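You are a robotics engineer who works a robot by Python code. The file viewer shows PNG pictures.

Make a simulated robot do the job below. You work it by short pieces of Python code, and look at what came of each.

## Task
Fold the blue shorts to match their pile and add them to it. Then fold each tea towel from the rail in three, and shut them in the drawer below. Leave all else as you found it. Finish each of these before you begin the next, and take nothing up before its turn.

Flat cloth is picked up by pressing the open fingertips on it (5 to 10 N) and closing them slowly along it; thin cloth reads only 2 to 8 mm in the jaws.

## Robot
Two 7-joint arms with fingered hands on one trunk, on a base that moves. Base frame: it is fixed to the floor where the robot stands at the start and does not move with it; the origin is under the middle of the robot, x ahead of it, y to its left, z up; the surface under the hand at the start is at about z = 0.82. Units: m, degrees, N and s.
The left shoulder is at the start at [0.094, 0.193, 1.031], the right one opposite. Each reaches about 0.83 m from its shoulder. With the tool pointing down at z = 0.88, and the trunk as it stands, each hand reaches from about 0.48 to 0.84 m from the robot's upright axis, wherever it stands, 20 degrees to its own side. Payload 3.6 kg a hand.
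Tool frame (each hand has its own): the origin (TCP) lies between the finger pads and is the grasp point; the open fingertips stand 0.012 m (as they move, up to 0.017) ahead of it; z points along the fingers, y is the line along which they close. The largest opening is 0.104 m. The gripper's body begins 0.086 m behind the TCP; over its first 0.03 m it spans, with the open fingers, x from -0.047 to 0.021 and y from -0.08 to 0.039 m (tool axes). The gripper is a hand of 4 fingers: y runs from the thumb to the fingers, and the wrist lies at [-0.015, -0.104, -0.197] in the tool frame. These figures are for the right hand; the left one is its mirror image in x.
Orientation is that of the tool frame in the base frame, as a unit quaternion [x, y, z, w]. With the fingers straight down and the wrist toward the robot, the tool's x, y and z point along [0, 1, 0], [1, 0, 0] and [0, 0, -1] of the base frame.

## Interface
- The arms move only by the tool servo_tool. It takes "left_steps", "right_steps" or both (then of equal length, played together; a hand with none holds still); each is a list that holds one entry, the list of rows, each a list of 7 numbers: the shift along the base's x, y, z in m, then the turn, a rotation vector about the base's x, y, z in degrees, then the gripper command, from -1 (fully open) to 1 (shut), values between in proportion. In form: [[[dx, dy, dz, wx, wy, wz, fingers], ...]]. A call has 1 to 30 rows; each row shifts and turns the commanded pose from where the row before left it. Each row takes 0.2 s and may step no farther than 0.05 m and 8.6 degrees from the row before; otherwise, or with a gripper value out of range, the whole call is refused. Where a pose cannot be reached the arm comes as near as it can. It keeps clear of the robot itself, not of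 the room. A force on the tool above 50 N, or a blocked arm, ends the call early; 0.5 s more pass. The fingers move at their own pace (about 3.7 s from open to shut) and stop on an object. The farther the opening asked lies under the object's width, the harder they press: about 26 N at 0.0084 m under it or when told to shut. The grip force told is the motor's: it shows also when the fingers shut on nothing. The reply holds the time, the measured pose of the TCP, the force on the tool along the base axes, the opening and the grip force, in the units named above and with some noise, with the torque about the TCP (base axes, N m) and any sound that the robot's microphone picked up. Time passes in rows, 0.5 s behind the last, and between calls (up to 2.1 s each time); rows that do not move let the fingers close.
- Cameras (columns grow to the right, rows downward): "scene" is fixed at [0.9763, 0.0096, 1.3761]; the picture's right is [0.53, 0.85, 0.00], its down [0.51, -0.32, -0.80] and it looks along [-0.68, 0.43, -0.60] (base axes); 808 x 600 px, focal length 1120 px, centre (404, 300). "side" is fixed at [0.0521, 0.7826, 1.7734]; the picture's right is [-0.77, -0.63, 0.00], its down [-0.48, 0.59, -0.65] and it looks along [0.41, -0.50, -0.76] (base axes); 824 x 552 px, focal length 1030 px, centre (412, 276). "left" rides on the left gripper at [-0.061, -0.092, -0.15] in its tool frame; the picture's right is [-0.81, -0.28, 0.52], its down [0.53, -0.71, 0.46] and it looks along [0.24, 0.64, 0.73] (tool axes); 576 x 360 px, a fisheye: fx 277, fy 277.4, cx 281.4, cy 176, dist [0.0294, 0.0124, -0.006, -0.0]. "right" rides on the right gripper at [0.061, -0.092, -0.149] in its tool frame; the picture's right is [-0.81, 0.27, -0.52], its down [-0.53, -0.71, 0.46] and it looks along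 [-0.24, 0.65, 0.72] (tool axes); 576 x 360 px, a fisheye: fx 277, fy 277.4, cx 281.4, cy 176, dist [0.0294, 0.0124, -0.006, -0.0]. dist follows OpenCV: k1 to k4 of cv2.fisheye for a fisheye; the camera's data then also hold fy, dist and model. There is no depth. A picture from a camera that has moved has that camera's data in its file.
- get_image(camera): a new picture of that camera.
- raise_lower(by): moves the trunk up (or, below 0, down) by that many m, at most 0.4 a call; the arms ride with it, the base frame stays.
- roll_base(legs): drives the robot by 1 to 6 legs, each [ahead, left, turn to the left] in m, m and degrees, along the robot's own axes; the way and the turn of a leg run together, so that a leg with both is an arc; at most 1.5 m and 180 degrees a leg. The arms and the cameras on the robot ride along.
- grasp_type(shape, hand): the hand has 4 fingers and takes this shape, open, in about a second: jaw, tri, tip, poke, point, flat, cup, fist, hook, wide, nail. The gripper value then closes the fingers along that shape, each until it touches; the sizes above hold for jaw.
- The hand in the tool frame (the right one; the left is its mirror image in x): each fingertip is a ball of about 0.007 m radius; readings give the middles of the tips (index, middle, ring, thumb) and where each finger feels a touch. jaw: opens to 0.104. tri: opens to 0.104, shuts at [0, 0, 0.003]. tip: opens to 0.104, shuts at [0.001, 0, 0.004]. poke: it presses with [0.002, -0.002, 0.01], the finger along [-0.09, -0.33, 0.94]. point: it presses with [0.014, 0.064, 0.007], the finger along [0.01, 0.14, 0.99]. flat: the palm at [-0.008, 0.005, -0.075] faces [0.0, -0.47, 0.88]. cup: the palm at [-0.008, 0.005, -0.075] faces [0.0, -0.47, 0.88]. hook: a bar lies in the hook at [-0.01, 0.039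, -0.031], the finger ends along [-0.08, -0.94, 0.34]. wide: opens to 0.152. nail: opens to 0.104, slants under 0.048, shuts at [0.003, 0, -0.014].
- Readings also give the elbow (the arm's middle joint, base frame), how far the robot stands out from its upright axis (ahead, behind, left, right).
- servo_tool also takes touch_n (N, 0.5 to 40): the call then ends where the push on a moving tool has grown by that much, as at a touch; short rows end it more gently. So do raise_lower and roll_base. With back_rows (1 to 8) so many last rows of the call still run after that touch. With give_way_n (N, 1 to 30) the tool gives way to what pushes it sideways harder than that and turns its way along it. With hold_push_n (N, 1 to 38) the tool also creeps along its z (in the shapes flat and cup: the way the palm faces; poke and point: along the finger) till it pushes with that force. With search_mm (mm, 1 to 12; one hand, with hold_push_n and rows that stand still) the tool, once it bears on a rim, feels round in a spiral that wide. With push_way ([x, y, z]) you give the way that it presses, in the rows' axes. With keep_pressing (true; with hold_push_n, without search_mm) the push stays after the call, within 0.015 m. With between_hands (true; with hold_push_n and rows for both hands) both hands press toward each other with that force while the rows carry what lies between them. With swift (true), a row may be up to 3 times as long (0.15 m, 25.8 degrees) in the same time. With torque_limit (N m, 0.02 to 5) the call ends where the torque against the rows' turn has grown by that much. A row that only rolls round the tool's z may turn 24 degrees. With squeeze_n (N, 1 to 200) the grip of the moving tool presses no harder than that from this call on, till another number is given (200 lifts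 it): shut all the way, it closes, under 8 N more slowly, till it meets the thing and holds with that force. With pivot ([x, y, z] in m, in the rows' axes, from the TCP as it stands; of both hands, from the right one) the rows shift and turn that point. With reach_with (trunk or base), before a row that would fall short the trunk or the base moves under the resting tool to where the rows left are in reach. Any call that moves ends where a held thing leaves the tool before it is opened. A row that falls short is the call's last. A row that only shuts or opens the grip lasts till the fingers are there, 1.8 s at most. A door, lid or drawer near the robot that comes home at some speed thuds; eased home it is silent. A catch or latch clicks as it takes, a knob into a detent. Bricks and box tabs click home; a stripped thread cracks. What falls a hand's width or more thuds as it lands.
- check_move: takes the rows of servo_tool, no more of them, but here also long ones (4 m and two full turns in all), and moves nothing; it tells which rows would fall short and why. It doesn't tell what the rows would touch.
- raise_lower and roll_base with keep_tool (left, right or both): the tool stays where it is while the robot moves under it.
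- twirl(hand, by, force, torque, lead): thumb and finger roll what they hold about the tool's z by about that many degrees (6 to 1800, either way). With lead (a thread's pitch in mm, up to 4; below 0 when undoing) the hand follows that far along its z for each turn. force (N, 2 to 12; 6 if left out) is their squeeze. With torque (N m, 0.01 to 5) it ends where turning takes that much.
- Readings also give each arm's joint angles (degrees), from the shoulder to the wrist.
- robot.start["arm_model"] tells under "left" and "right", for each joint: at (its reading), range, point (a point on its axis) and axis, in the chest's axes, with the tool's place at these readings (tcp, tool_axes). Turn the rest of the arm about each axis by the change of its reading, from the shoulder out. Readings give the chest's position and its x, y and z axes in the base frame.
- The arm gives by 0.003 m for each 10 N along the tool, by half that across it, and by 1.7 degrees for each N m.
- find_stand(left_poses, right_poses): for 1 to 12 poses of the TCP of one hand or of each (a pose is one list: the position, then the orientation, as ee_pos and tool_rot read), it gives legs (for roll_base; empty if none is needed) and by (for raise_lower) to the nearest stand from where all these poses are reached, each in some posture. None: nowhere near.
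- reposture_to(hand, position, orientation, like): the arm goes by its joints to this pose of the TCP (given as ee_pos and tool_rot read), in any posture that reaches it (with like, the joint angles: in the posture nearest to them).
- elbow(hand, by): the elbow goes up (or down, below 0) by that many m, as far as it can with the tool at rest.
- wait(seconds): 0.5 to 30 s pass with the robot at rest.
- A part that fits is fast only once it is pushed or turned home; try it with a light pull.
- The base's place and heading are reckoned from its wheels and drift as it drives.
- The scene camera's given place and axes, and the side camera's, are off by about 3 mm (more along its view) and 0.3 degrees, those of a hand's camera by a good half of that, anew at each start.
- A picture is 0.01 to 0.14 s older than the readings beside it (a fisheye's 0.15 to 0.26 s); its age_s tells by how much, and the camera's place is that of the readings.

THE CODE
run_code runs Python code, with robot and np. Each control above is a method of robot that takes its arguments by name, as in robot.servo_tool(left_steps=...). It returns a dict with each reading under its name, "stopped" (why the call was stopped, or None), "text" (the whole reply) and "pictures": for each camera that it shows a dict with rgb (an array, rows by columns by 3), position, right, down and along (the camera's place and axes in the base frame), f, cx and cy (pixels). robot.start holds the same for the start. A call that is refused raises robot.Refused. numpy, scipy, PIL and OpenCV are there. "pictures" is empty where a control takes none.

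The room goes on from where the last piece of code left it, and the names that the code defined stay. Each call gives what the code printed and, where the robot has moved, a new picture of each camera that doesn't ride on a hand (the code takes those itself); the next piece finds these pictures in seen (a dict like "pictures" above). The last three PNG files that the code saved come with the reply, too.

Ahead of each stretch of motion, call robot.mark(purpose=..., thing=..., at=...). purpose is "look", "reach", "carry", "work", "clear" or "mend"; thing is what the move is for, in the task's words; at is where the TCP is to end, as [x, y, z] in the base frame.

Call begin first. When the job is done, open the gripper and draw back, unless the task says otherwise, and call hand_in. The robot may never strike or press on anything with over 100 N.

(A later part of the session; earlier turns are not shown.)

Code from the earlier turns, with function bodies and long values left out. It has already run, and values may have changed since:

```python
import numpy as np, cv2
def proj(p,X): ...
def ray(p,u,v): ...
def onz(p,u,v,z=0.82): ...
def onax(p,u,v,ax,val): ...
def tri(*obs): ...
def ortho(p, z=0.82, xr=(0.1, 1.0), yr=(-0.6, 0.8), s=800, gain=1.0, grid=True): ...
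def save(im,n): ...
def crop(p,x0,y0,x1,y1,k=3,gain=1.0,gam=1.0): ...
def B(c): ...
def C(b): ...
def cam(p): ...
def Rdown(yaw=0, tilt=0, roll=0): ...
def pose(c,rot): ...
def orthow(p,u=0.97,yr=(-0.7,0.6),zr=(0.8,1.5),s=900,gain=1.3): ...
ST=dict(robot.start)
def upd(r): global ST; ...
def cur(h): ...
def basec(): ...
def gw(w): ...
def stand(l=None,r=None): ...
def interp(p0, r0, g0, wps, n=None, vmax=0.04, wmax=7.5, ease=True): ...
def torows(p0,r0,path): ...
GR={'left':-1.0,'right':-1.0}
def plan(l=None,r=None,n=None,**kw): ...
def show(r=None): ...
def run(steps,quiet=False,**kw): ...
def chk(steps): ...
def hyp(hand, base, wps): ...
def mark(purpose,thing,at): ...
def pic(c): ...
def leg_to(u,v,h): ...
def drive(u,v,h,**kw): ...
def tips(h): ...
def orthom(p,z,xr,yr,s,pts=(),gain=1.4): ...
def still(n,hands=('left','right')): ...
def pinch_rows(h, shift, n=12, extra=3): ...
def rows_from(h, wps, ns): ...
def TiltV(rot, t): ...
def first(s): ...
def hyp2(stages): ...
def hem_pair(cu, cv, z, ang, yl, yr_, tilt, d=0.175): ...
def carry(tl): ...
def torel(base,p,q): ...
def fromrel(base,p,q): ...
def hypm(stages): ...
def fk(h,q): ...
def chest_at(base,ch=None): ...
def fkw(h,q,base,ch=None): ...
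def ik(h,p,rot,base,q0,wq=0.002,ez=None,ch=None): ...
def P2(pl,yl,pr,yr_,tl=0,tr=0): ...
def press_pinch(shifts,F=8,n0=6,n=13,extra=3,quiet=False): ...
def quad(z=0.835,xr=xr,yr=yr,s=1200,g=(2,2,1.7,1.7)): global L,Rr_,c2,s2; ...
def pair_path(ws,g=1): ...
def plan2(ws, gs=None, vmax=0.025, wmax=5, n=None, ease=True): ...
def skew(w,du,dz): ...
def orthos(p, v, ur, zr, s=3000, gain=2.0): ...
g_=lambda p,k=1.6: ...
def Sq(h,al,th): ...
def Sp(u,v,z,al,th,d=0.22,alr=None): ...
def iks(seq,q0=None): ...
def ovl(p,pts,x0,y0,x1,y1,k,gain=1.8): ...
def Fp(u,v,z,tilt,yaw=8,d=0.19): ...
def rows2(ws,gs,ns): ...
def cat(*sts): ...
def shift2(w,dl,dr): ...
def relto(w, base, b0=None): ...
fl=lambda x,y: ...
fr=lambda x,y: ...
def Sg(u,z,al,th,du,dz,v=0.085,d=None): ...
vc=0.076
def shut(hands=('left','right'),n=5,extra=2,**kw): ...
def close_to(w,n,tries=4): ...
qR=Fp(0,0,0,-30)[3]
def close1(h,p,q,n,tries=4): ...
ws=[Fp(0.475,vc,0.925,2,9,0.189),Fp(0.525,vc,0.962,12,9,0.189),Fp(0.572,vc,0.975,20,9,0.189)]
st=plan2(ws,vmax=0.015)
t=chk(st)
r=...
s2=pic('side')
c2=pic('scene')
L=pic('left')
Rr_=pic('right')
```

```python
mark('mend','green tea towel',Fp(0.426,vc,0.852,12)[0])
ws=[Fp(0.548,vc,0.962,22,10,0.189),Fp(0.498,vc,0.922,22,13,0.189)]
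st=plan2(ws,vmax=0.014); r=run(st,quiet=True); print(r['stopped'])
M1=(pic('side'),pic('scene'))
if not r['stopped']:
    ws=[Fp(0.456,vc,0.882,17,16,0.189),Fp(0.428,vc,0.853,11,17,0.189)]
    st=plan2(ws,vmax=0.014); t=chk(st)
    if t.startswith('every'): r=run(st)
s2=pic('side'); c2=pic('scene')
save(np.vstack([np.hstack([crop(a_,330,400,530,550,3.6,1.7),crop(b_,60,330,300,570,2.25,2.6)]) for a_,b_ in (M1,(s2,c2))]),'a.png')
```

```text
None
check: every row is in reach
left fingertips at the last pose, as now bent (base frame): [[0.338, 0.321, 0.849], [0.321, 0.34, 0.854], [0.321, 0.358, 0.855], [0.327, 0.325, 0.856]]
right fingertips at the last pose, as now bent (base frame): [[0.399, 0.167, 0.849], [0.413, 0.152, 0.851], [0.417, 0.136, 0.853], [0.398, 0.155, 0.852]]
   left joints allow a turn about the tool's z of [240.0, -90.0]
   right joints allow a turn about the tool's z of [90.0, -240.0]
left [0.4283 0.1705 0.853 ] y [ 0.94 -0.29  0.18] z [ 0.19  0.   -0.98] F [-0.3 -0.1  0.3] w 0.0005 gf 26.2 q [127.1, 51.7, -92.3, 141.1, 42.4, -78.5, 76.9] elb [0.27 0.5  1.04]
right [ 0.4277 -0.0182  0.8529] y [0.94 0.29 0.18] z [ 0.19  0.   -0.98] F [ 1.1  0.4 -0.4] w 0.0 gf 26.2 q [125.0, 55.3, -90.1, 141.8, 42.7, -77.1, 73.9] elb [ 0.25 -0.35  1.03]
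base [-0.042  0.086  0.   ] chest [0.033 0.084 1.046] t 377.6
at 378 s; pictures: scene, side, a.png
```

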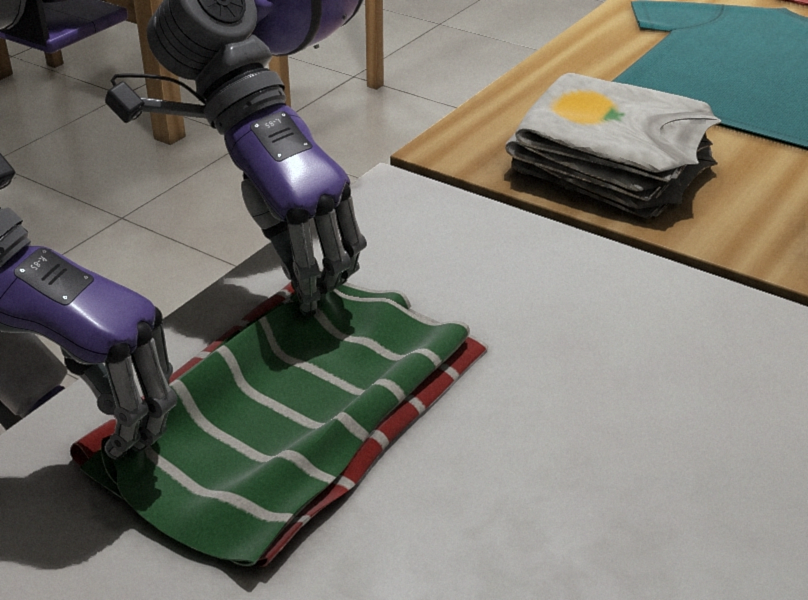

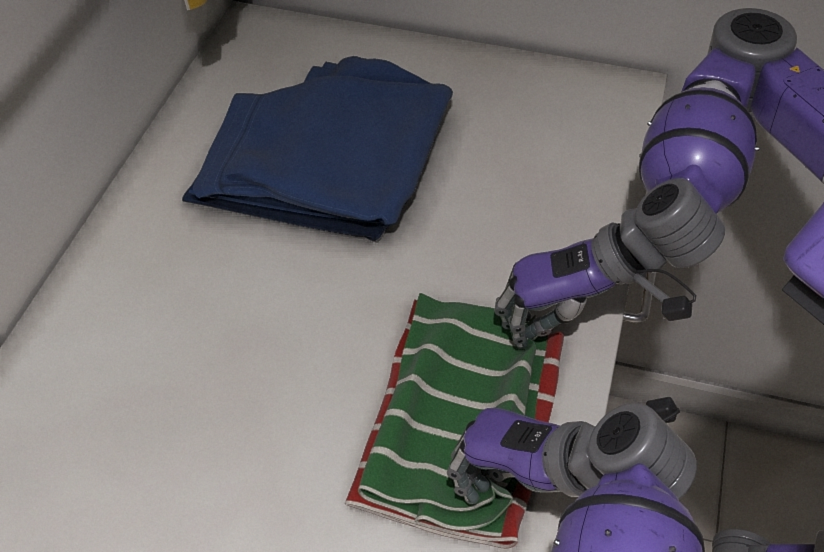

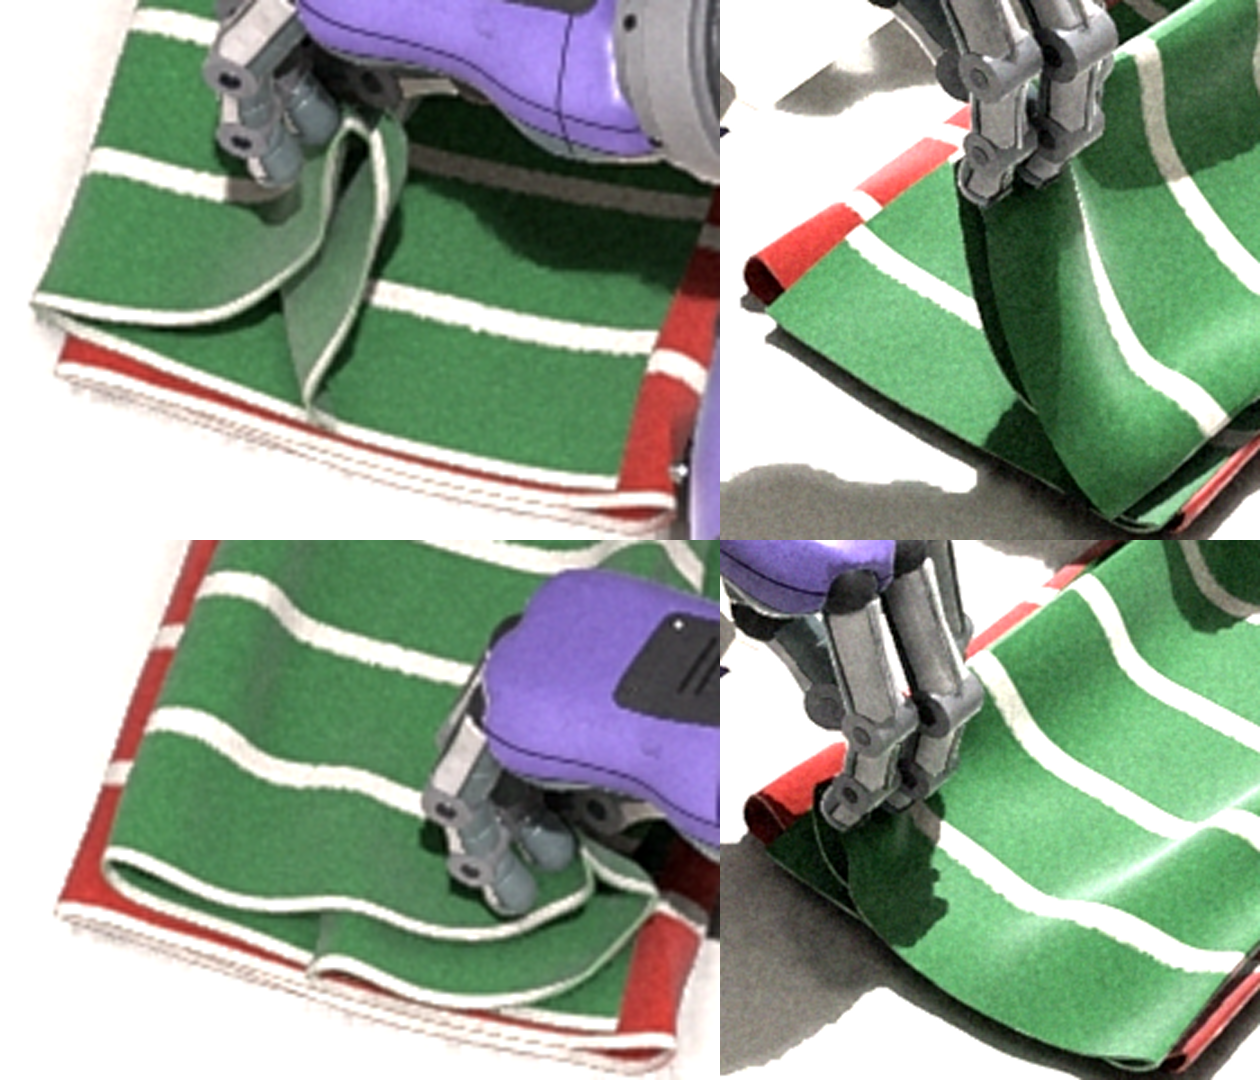

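```python
show()
print(tips('left').round(3)); print(tips('right').round(3))
L,Rr_=pic('left'),pic('right'); s2=pic('side'); c2=pic('scene')
save(np.hstack([crop(L,0,0,576,360,2,1.6),crop(Rr_,0,0,576,360,2,1.6)]),'a.png')
save(crop(s2,0,0,824,552,2,1.5),'b.png')
save(crop(c2,0,0,808,600,2,1.5),'c.png')
```

```text
left [0.4283 0.1705 0.853 ] y [ 0.94 -0.29  0.18] z [ 0.19  0.   -0.98] F [-0.3 -0.1  0.3] w 0.0005 gf 26.2 q [127.1, 51.7, -92.3, 141.1, 42.4, -78.5, 76.9] elb [0.27 0.5  1.04]
right [ 0.4277 -0.0182  0.8529] y [0.94 0.29 0.18] z [ 0.19  0.   -0.98] F [ 1.1  0.4 -0.4] w 0.0 gf 26.2 q [125.0, 55.3, -90.1, 141.8, 42.7, -77.1, 73.9] elb [ 0.25 -0.35  1.03]
base [-0.042  0.086  0.   ] chest [0.033 0.084 1.046] t 377.6
[[0.439 0.156 0.85 ]
 [0.432 0.179 0.854]
 [0.439 0.196 0.855]
 [0.432 0.164 0.855]]
[[ 0.433 -0.01   0.85 ]
 [ 0.438 -0.029  0.851]
 [ 0.435 -0.045  0.854]
 [ 0.426 -0.021  0.852]]
at 378 s; pictures: b.png, c.png
```

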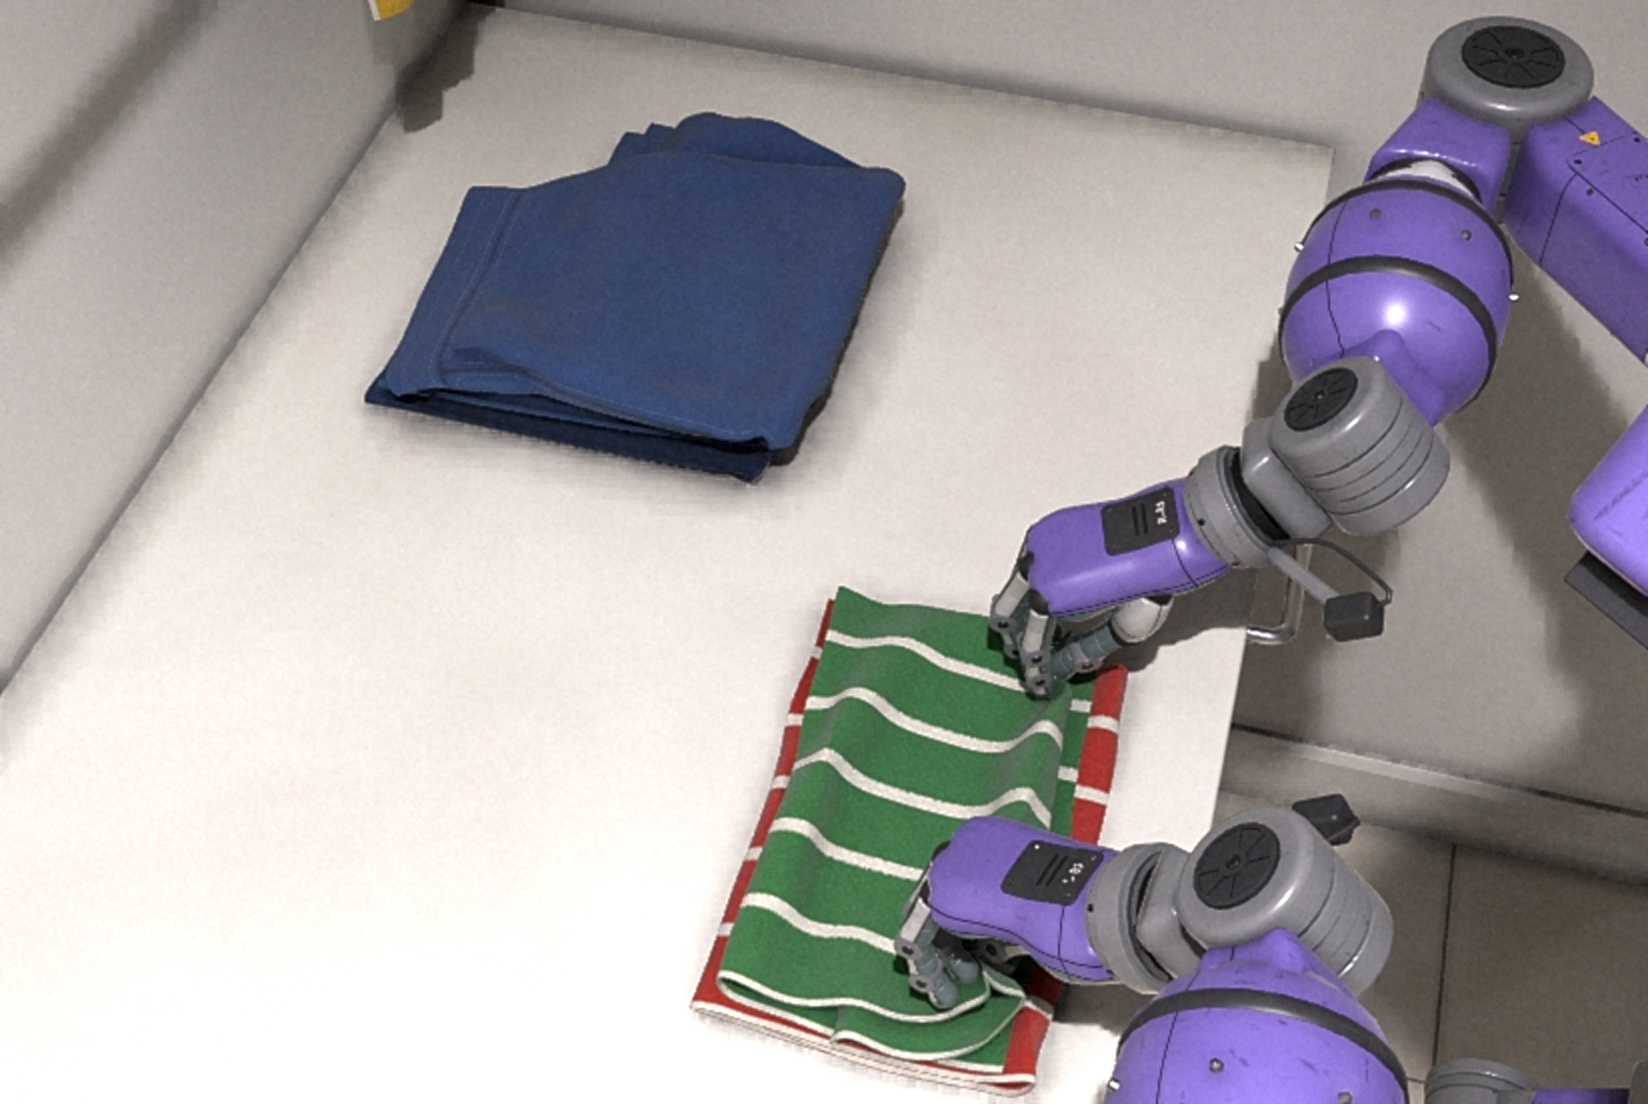

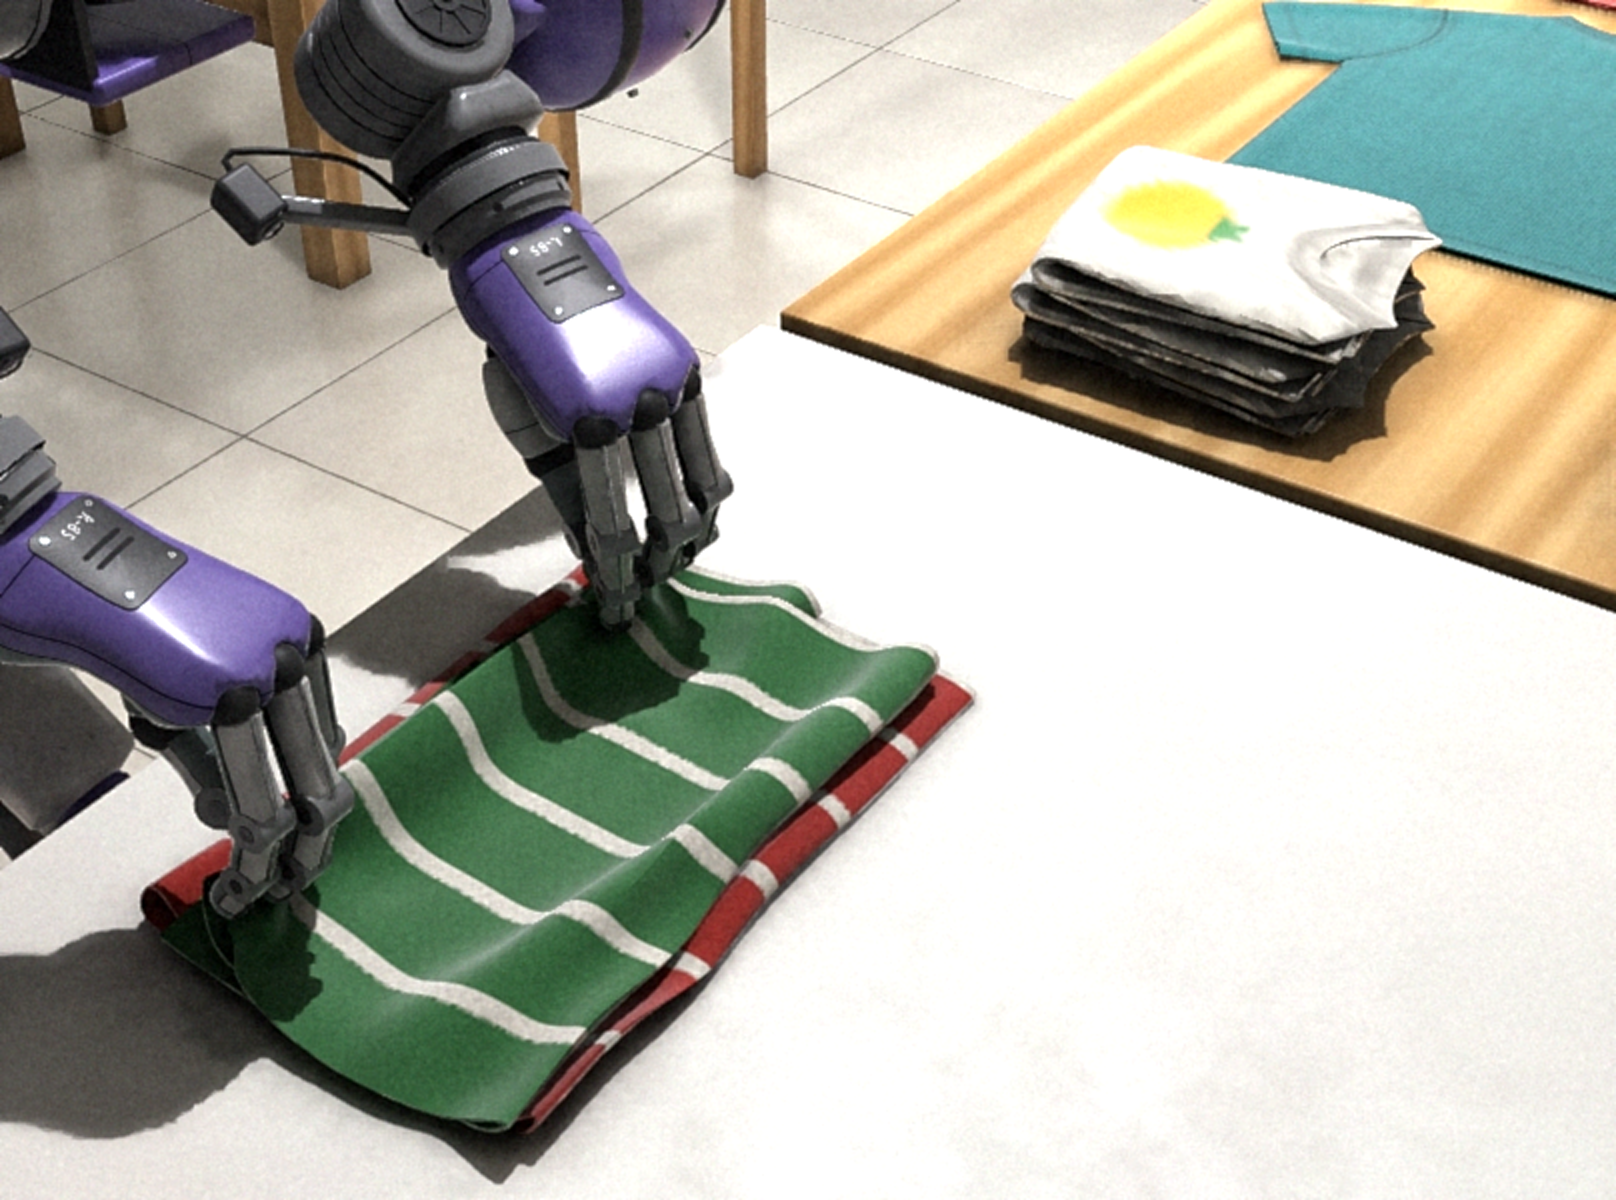

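View a.png

```text
The path a.png is not an absolute path, it should start with `/`. Maybe you meant /a.png?
```

```python
import os; print(os.getcwd())
save(np.vstack([crop(L,0,0,576,360,2,1.6),crop(Rr_,0,0,576,360,2,1.6)]),'a.png')
save(crop(s2,320,270,600,552,5,1.3),'b.png')
```

```text
/workdir/runs/start0
at 378 s; pictures: a.png, b.png
```

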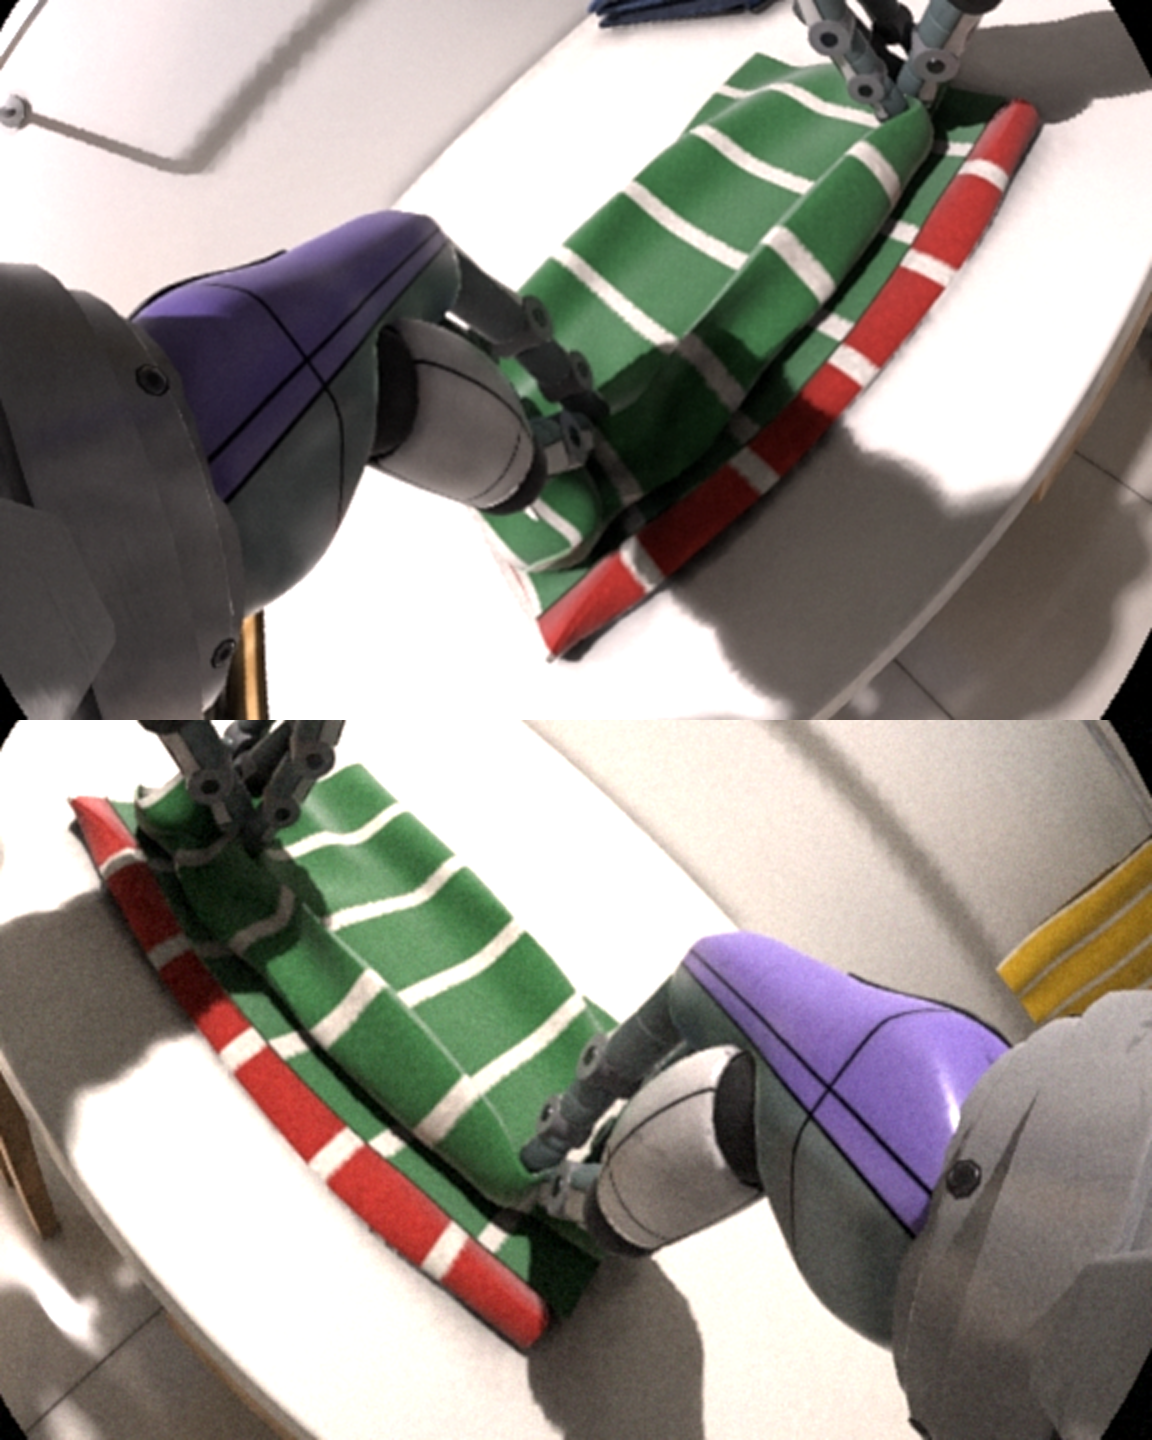

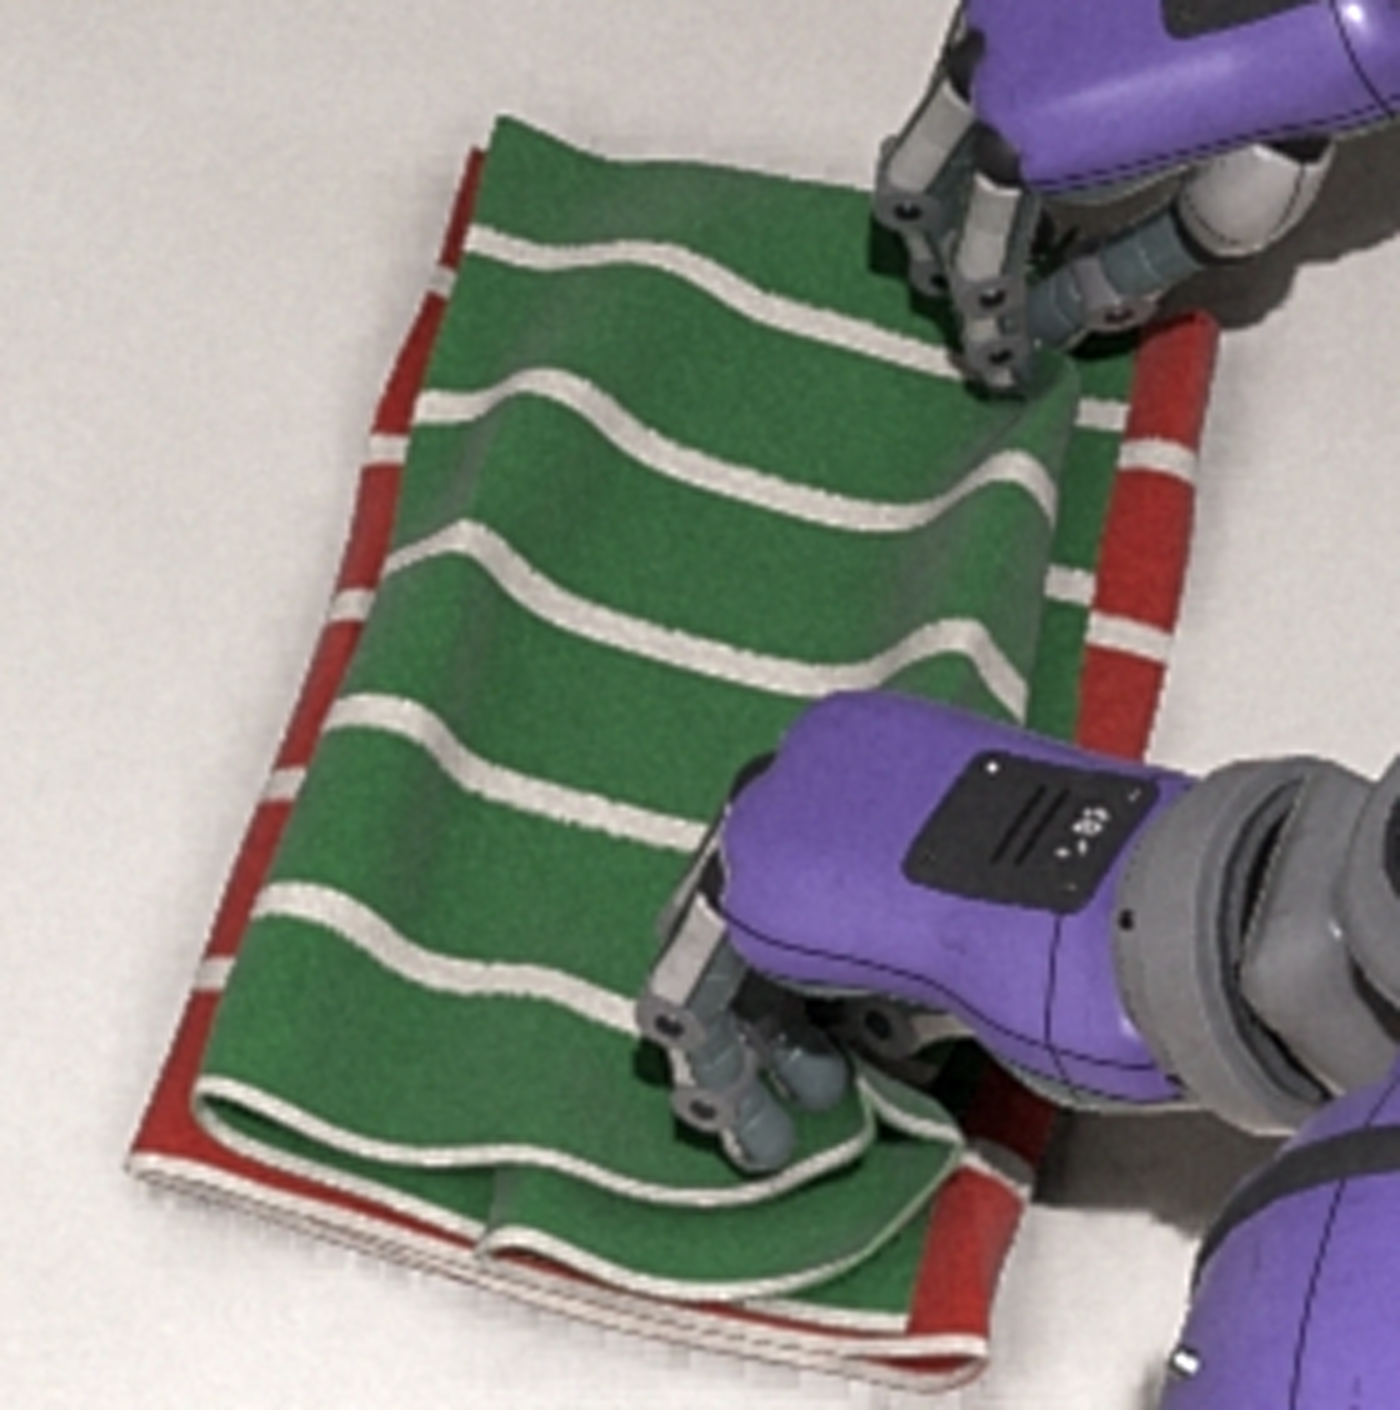

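```python
w1=Fp(0.416,0.076,0.851,5,17,0.190)
w2=Fp(0.401,0.076,0.851,-1,17,0.192)
w3=Fp(0.385,0.076,0.853,-6,17,0.192)
w4=Fp(0.385,0.076,0.885,-7,17,0.20)
st=rows2([w1,w2,w3,w4],[1,gw(0.028),gw(0.032),gw(0.04)],[3,6,4,3])
print(chk(st))
```

```text
check: every row is in reach
left fingertips at the last pose, as now bent (base frame): [[0.295, 0.308, 0.878], [0.28, 0.327, 0.885], [0.28, 0.345, 0.884], [0.286, 0.313, 0.887]]
right fingertips at the last pose, as now bent (base frame): [[0.361, 0.144, 0.881], [0.375, 0.129, 0.88], [0.38, 0.114, 0.883], [0.362, 0.132, 0.885]]
every row is in reach
left fingertips at the last pose, as now bent (base frame): [[0.295, 0.308, 0.878], [0.28, 0.327, 0.885], [0.28, 0.345, 0.884], [0.286, 0.313, 0.887]]
right fingertips at the last pose, as now bent (base frame): [[0.361, 0.144, 0.881], [0.375, 0.129, 0.88], [0.38, 0.114, 0.883], [0.362, 0.132, 0.885]]
at 378 s; pictures: scene, side
```

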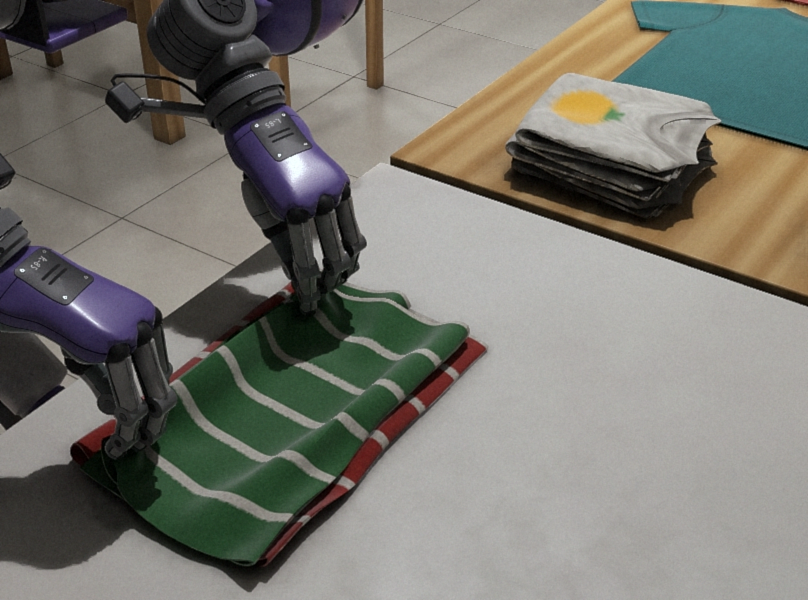

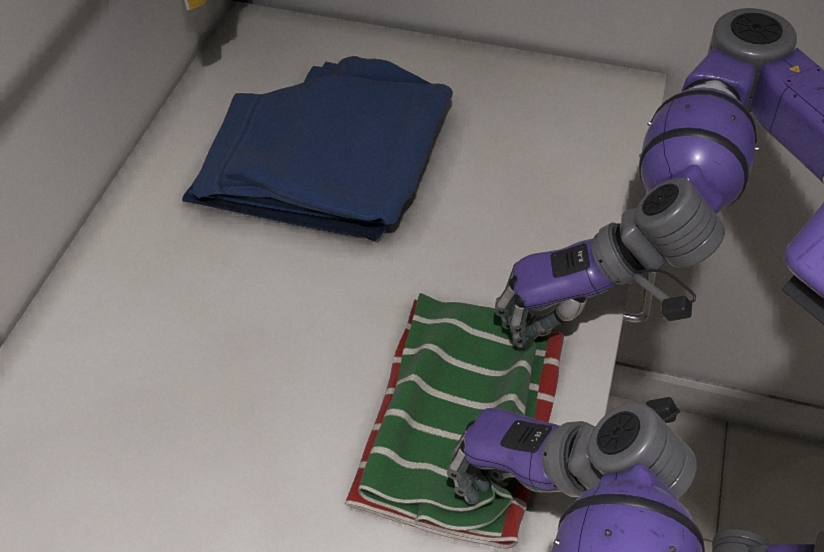

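```python
mark('clear','green tea towel',w4[0])
r=run(st)
L,Rr_=pic('left'),pic('right'); s2=pic('side'); c2=pic('scene')
save(np.vstack([crop(L,0,0,576,360,2,1.6),crop(Rr_,0,0,576,360,2,1.6)]),'a.png')
save(crop(s2,320,270,600,552,5,1.3),'b.png')
```

```text
left joints allow a turn about the tool's z of [230.0, -140.0]
   right joints allow a turn about the tool's z of [140.0, -220.0]
left [0.3847 0.1762 0.8857] y [ 0.95 -0.29 -0.11] z [-0.12 -0.   -0.99] F [ 0.3  0.1 -0.5] w 0.0384 gf 0.1 q [134.1, 52.2, -85.5, 136.7, 73.6, -80.8, 70.0] elb [0.26 0.5  1.07]
right [ 0.3856 -0.0236  0.8857] y [ 0.95  0.3  -0.11] z [-0.12 -0.   -0.99] F [ 0.7  0.  -0.2] w 0.0394 gf 0.0 q [133.1, 55.3, -84.4, 137.1, 74.0, -80.4, 67.0] elb [ 0.25 -0.35  1.06]
base [-0.042  0.086  0.   ] chest [0.032 0.084 1.048] t 381.5
at 381 s; pictures: scene, side, a.png, b.png
```

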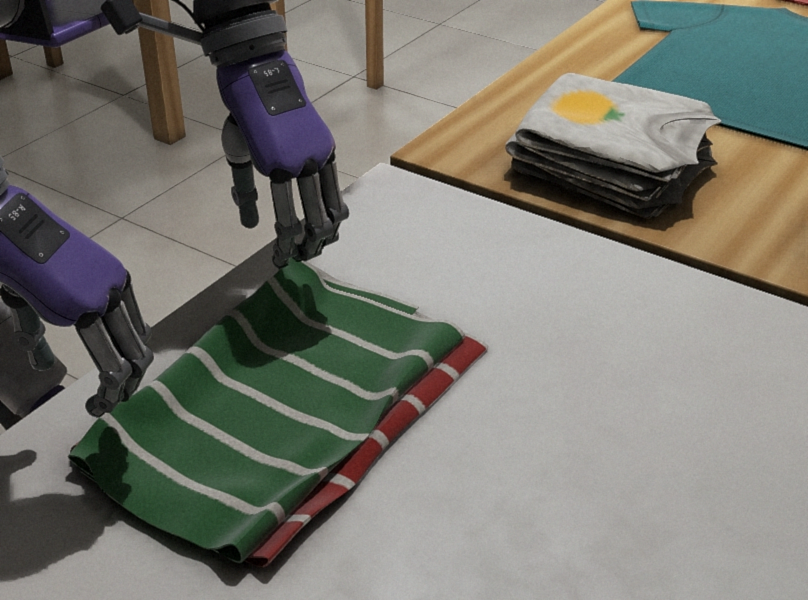

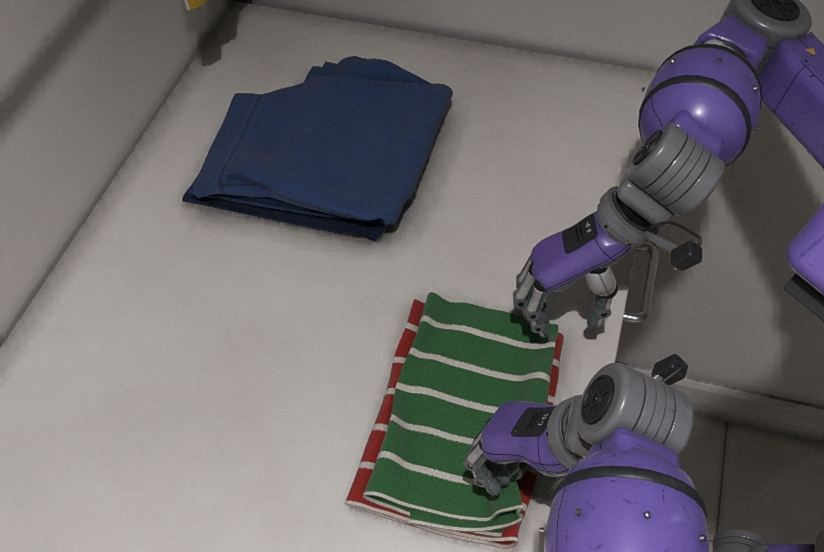

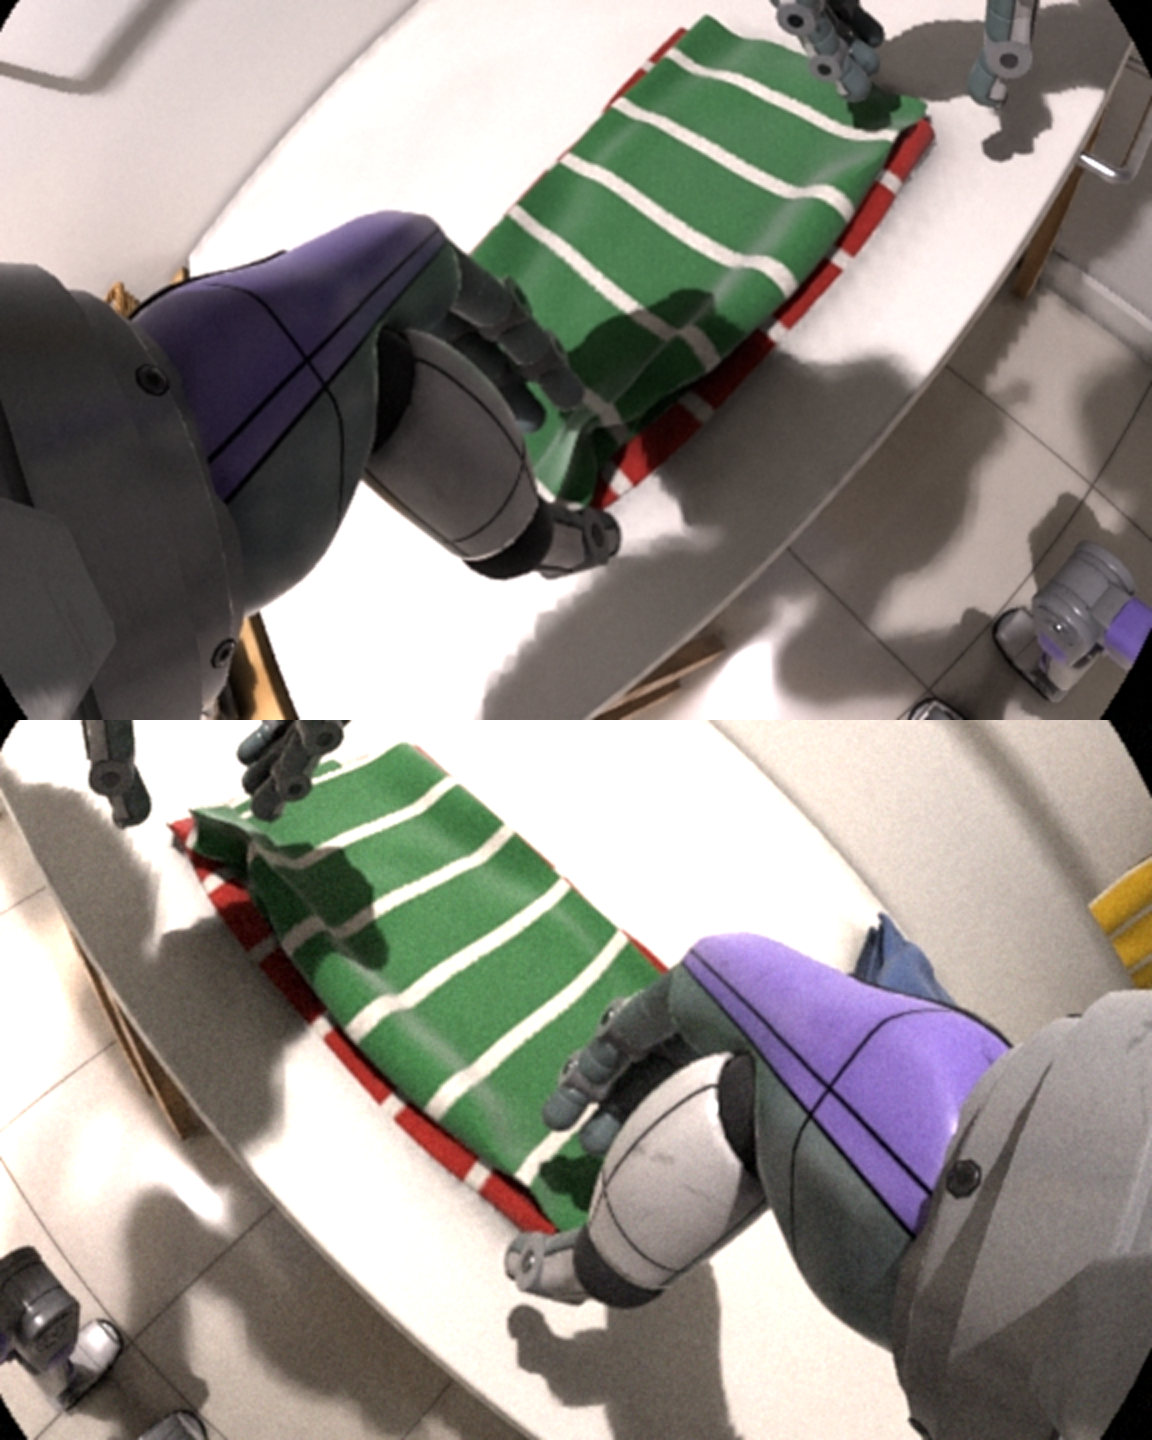

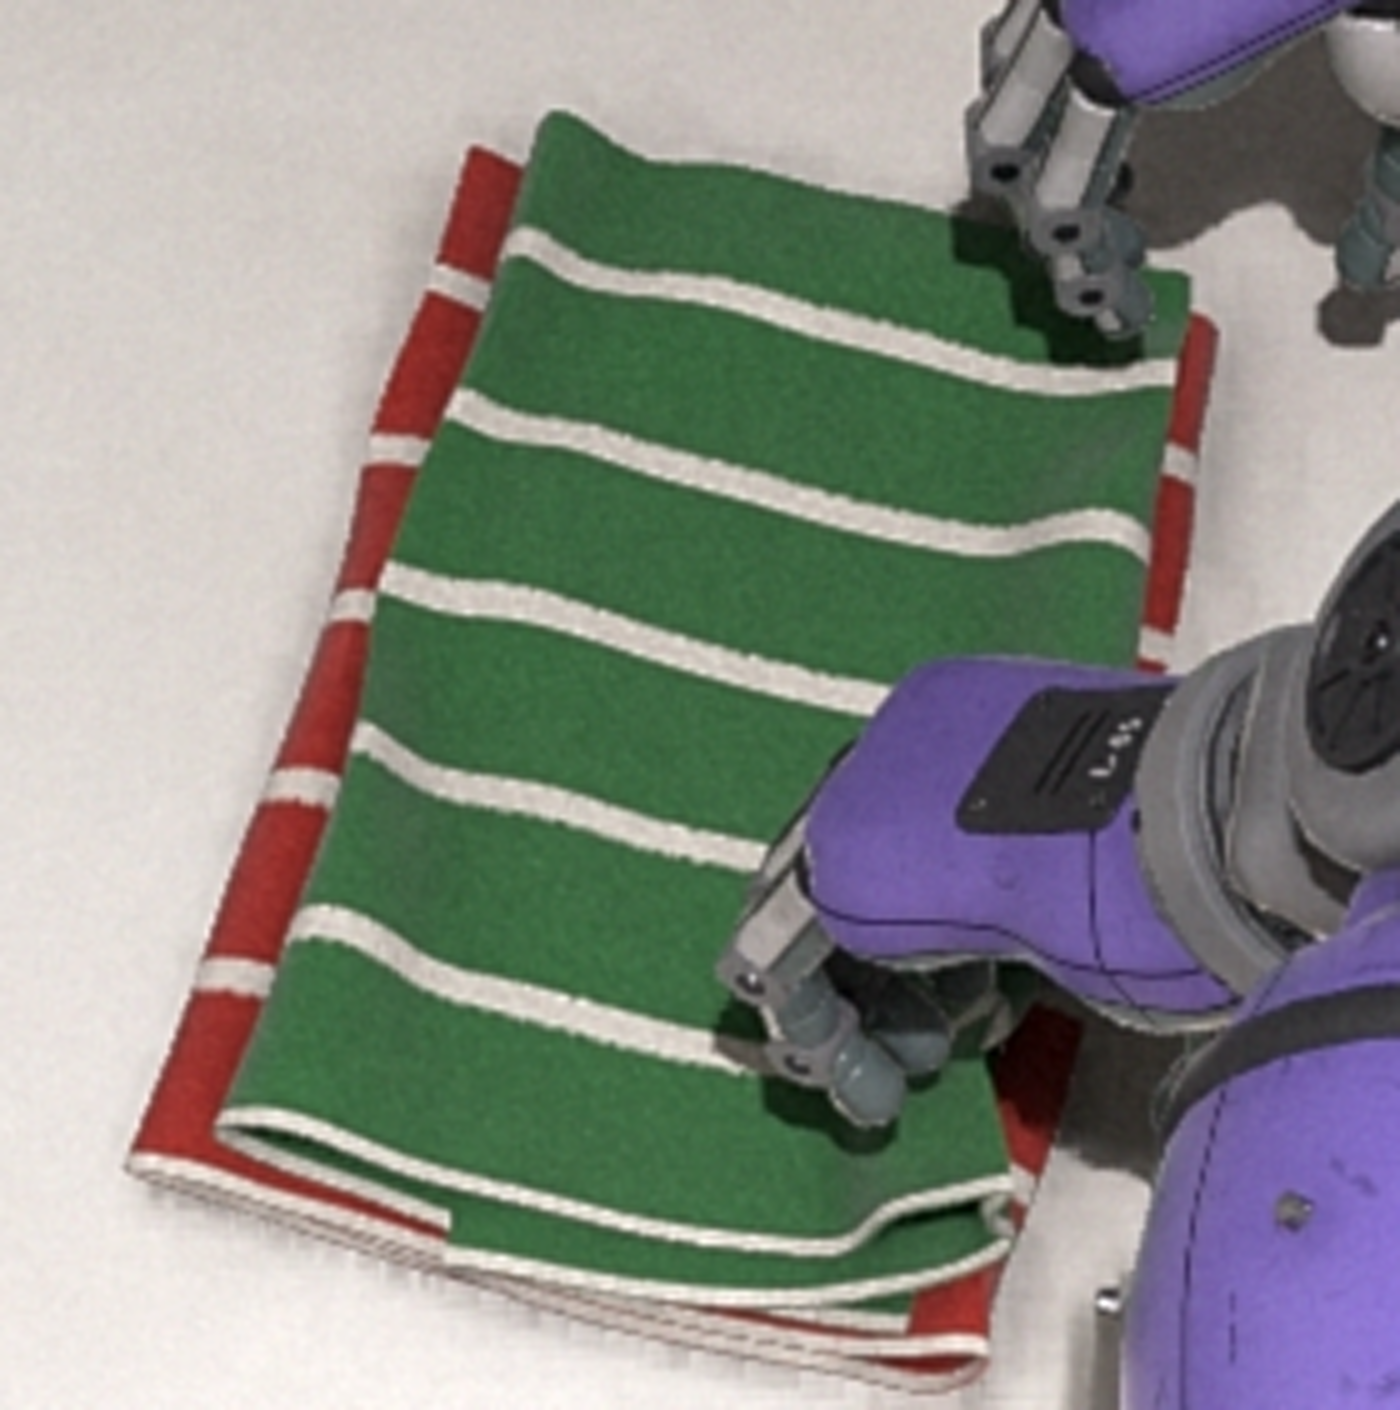

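```python
save(quad(0.838,(0.34,0.62),(-0.10,0.26),2000),'a.png')
save(crop(c2,40,230,500,590,3,1.6),'b.png')
```

```text
at 381 s; pictures: a.png, b.png
```

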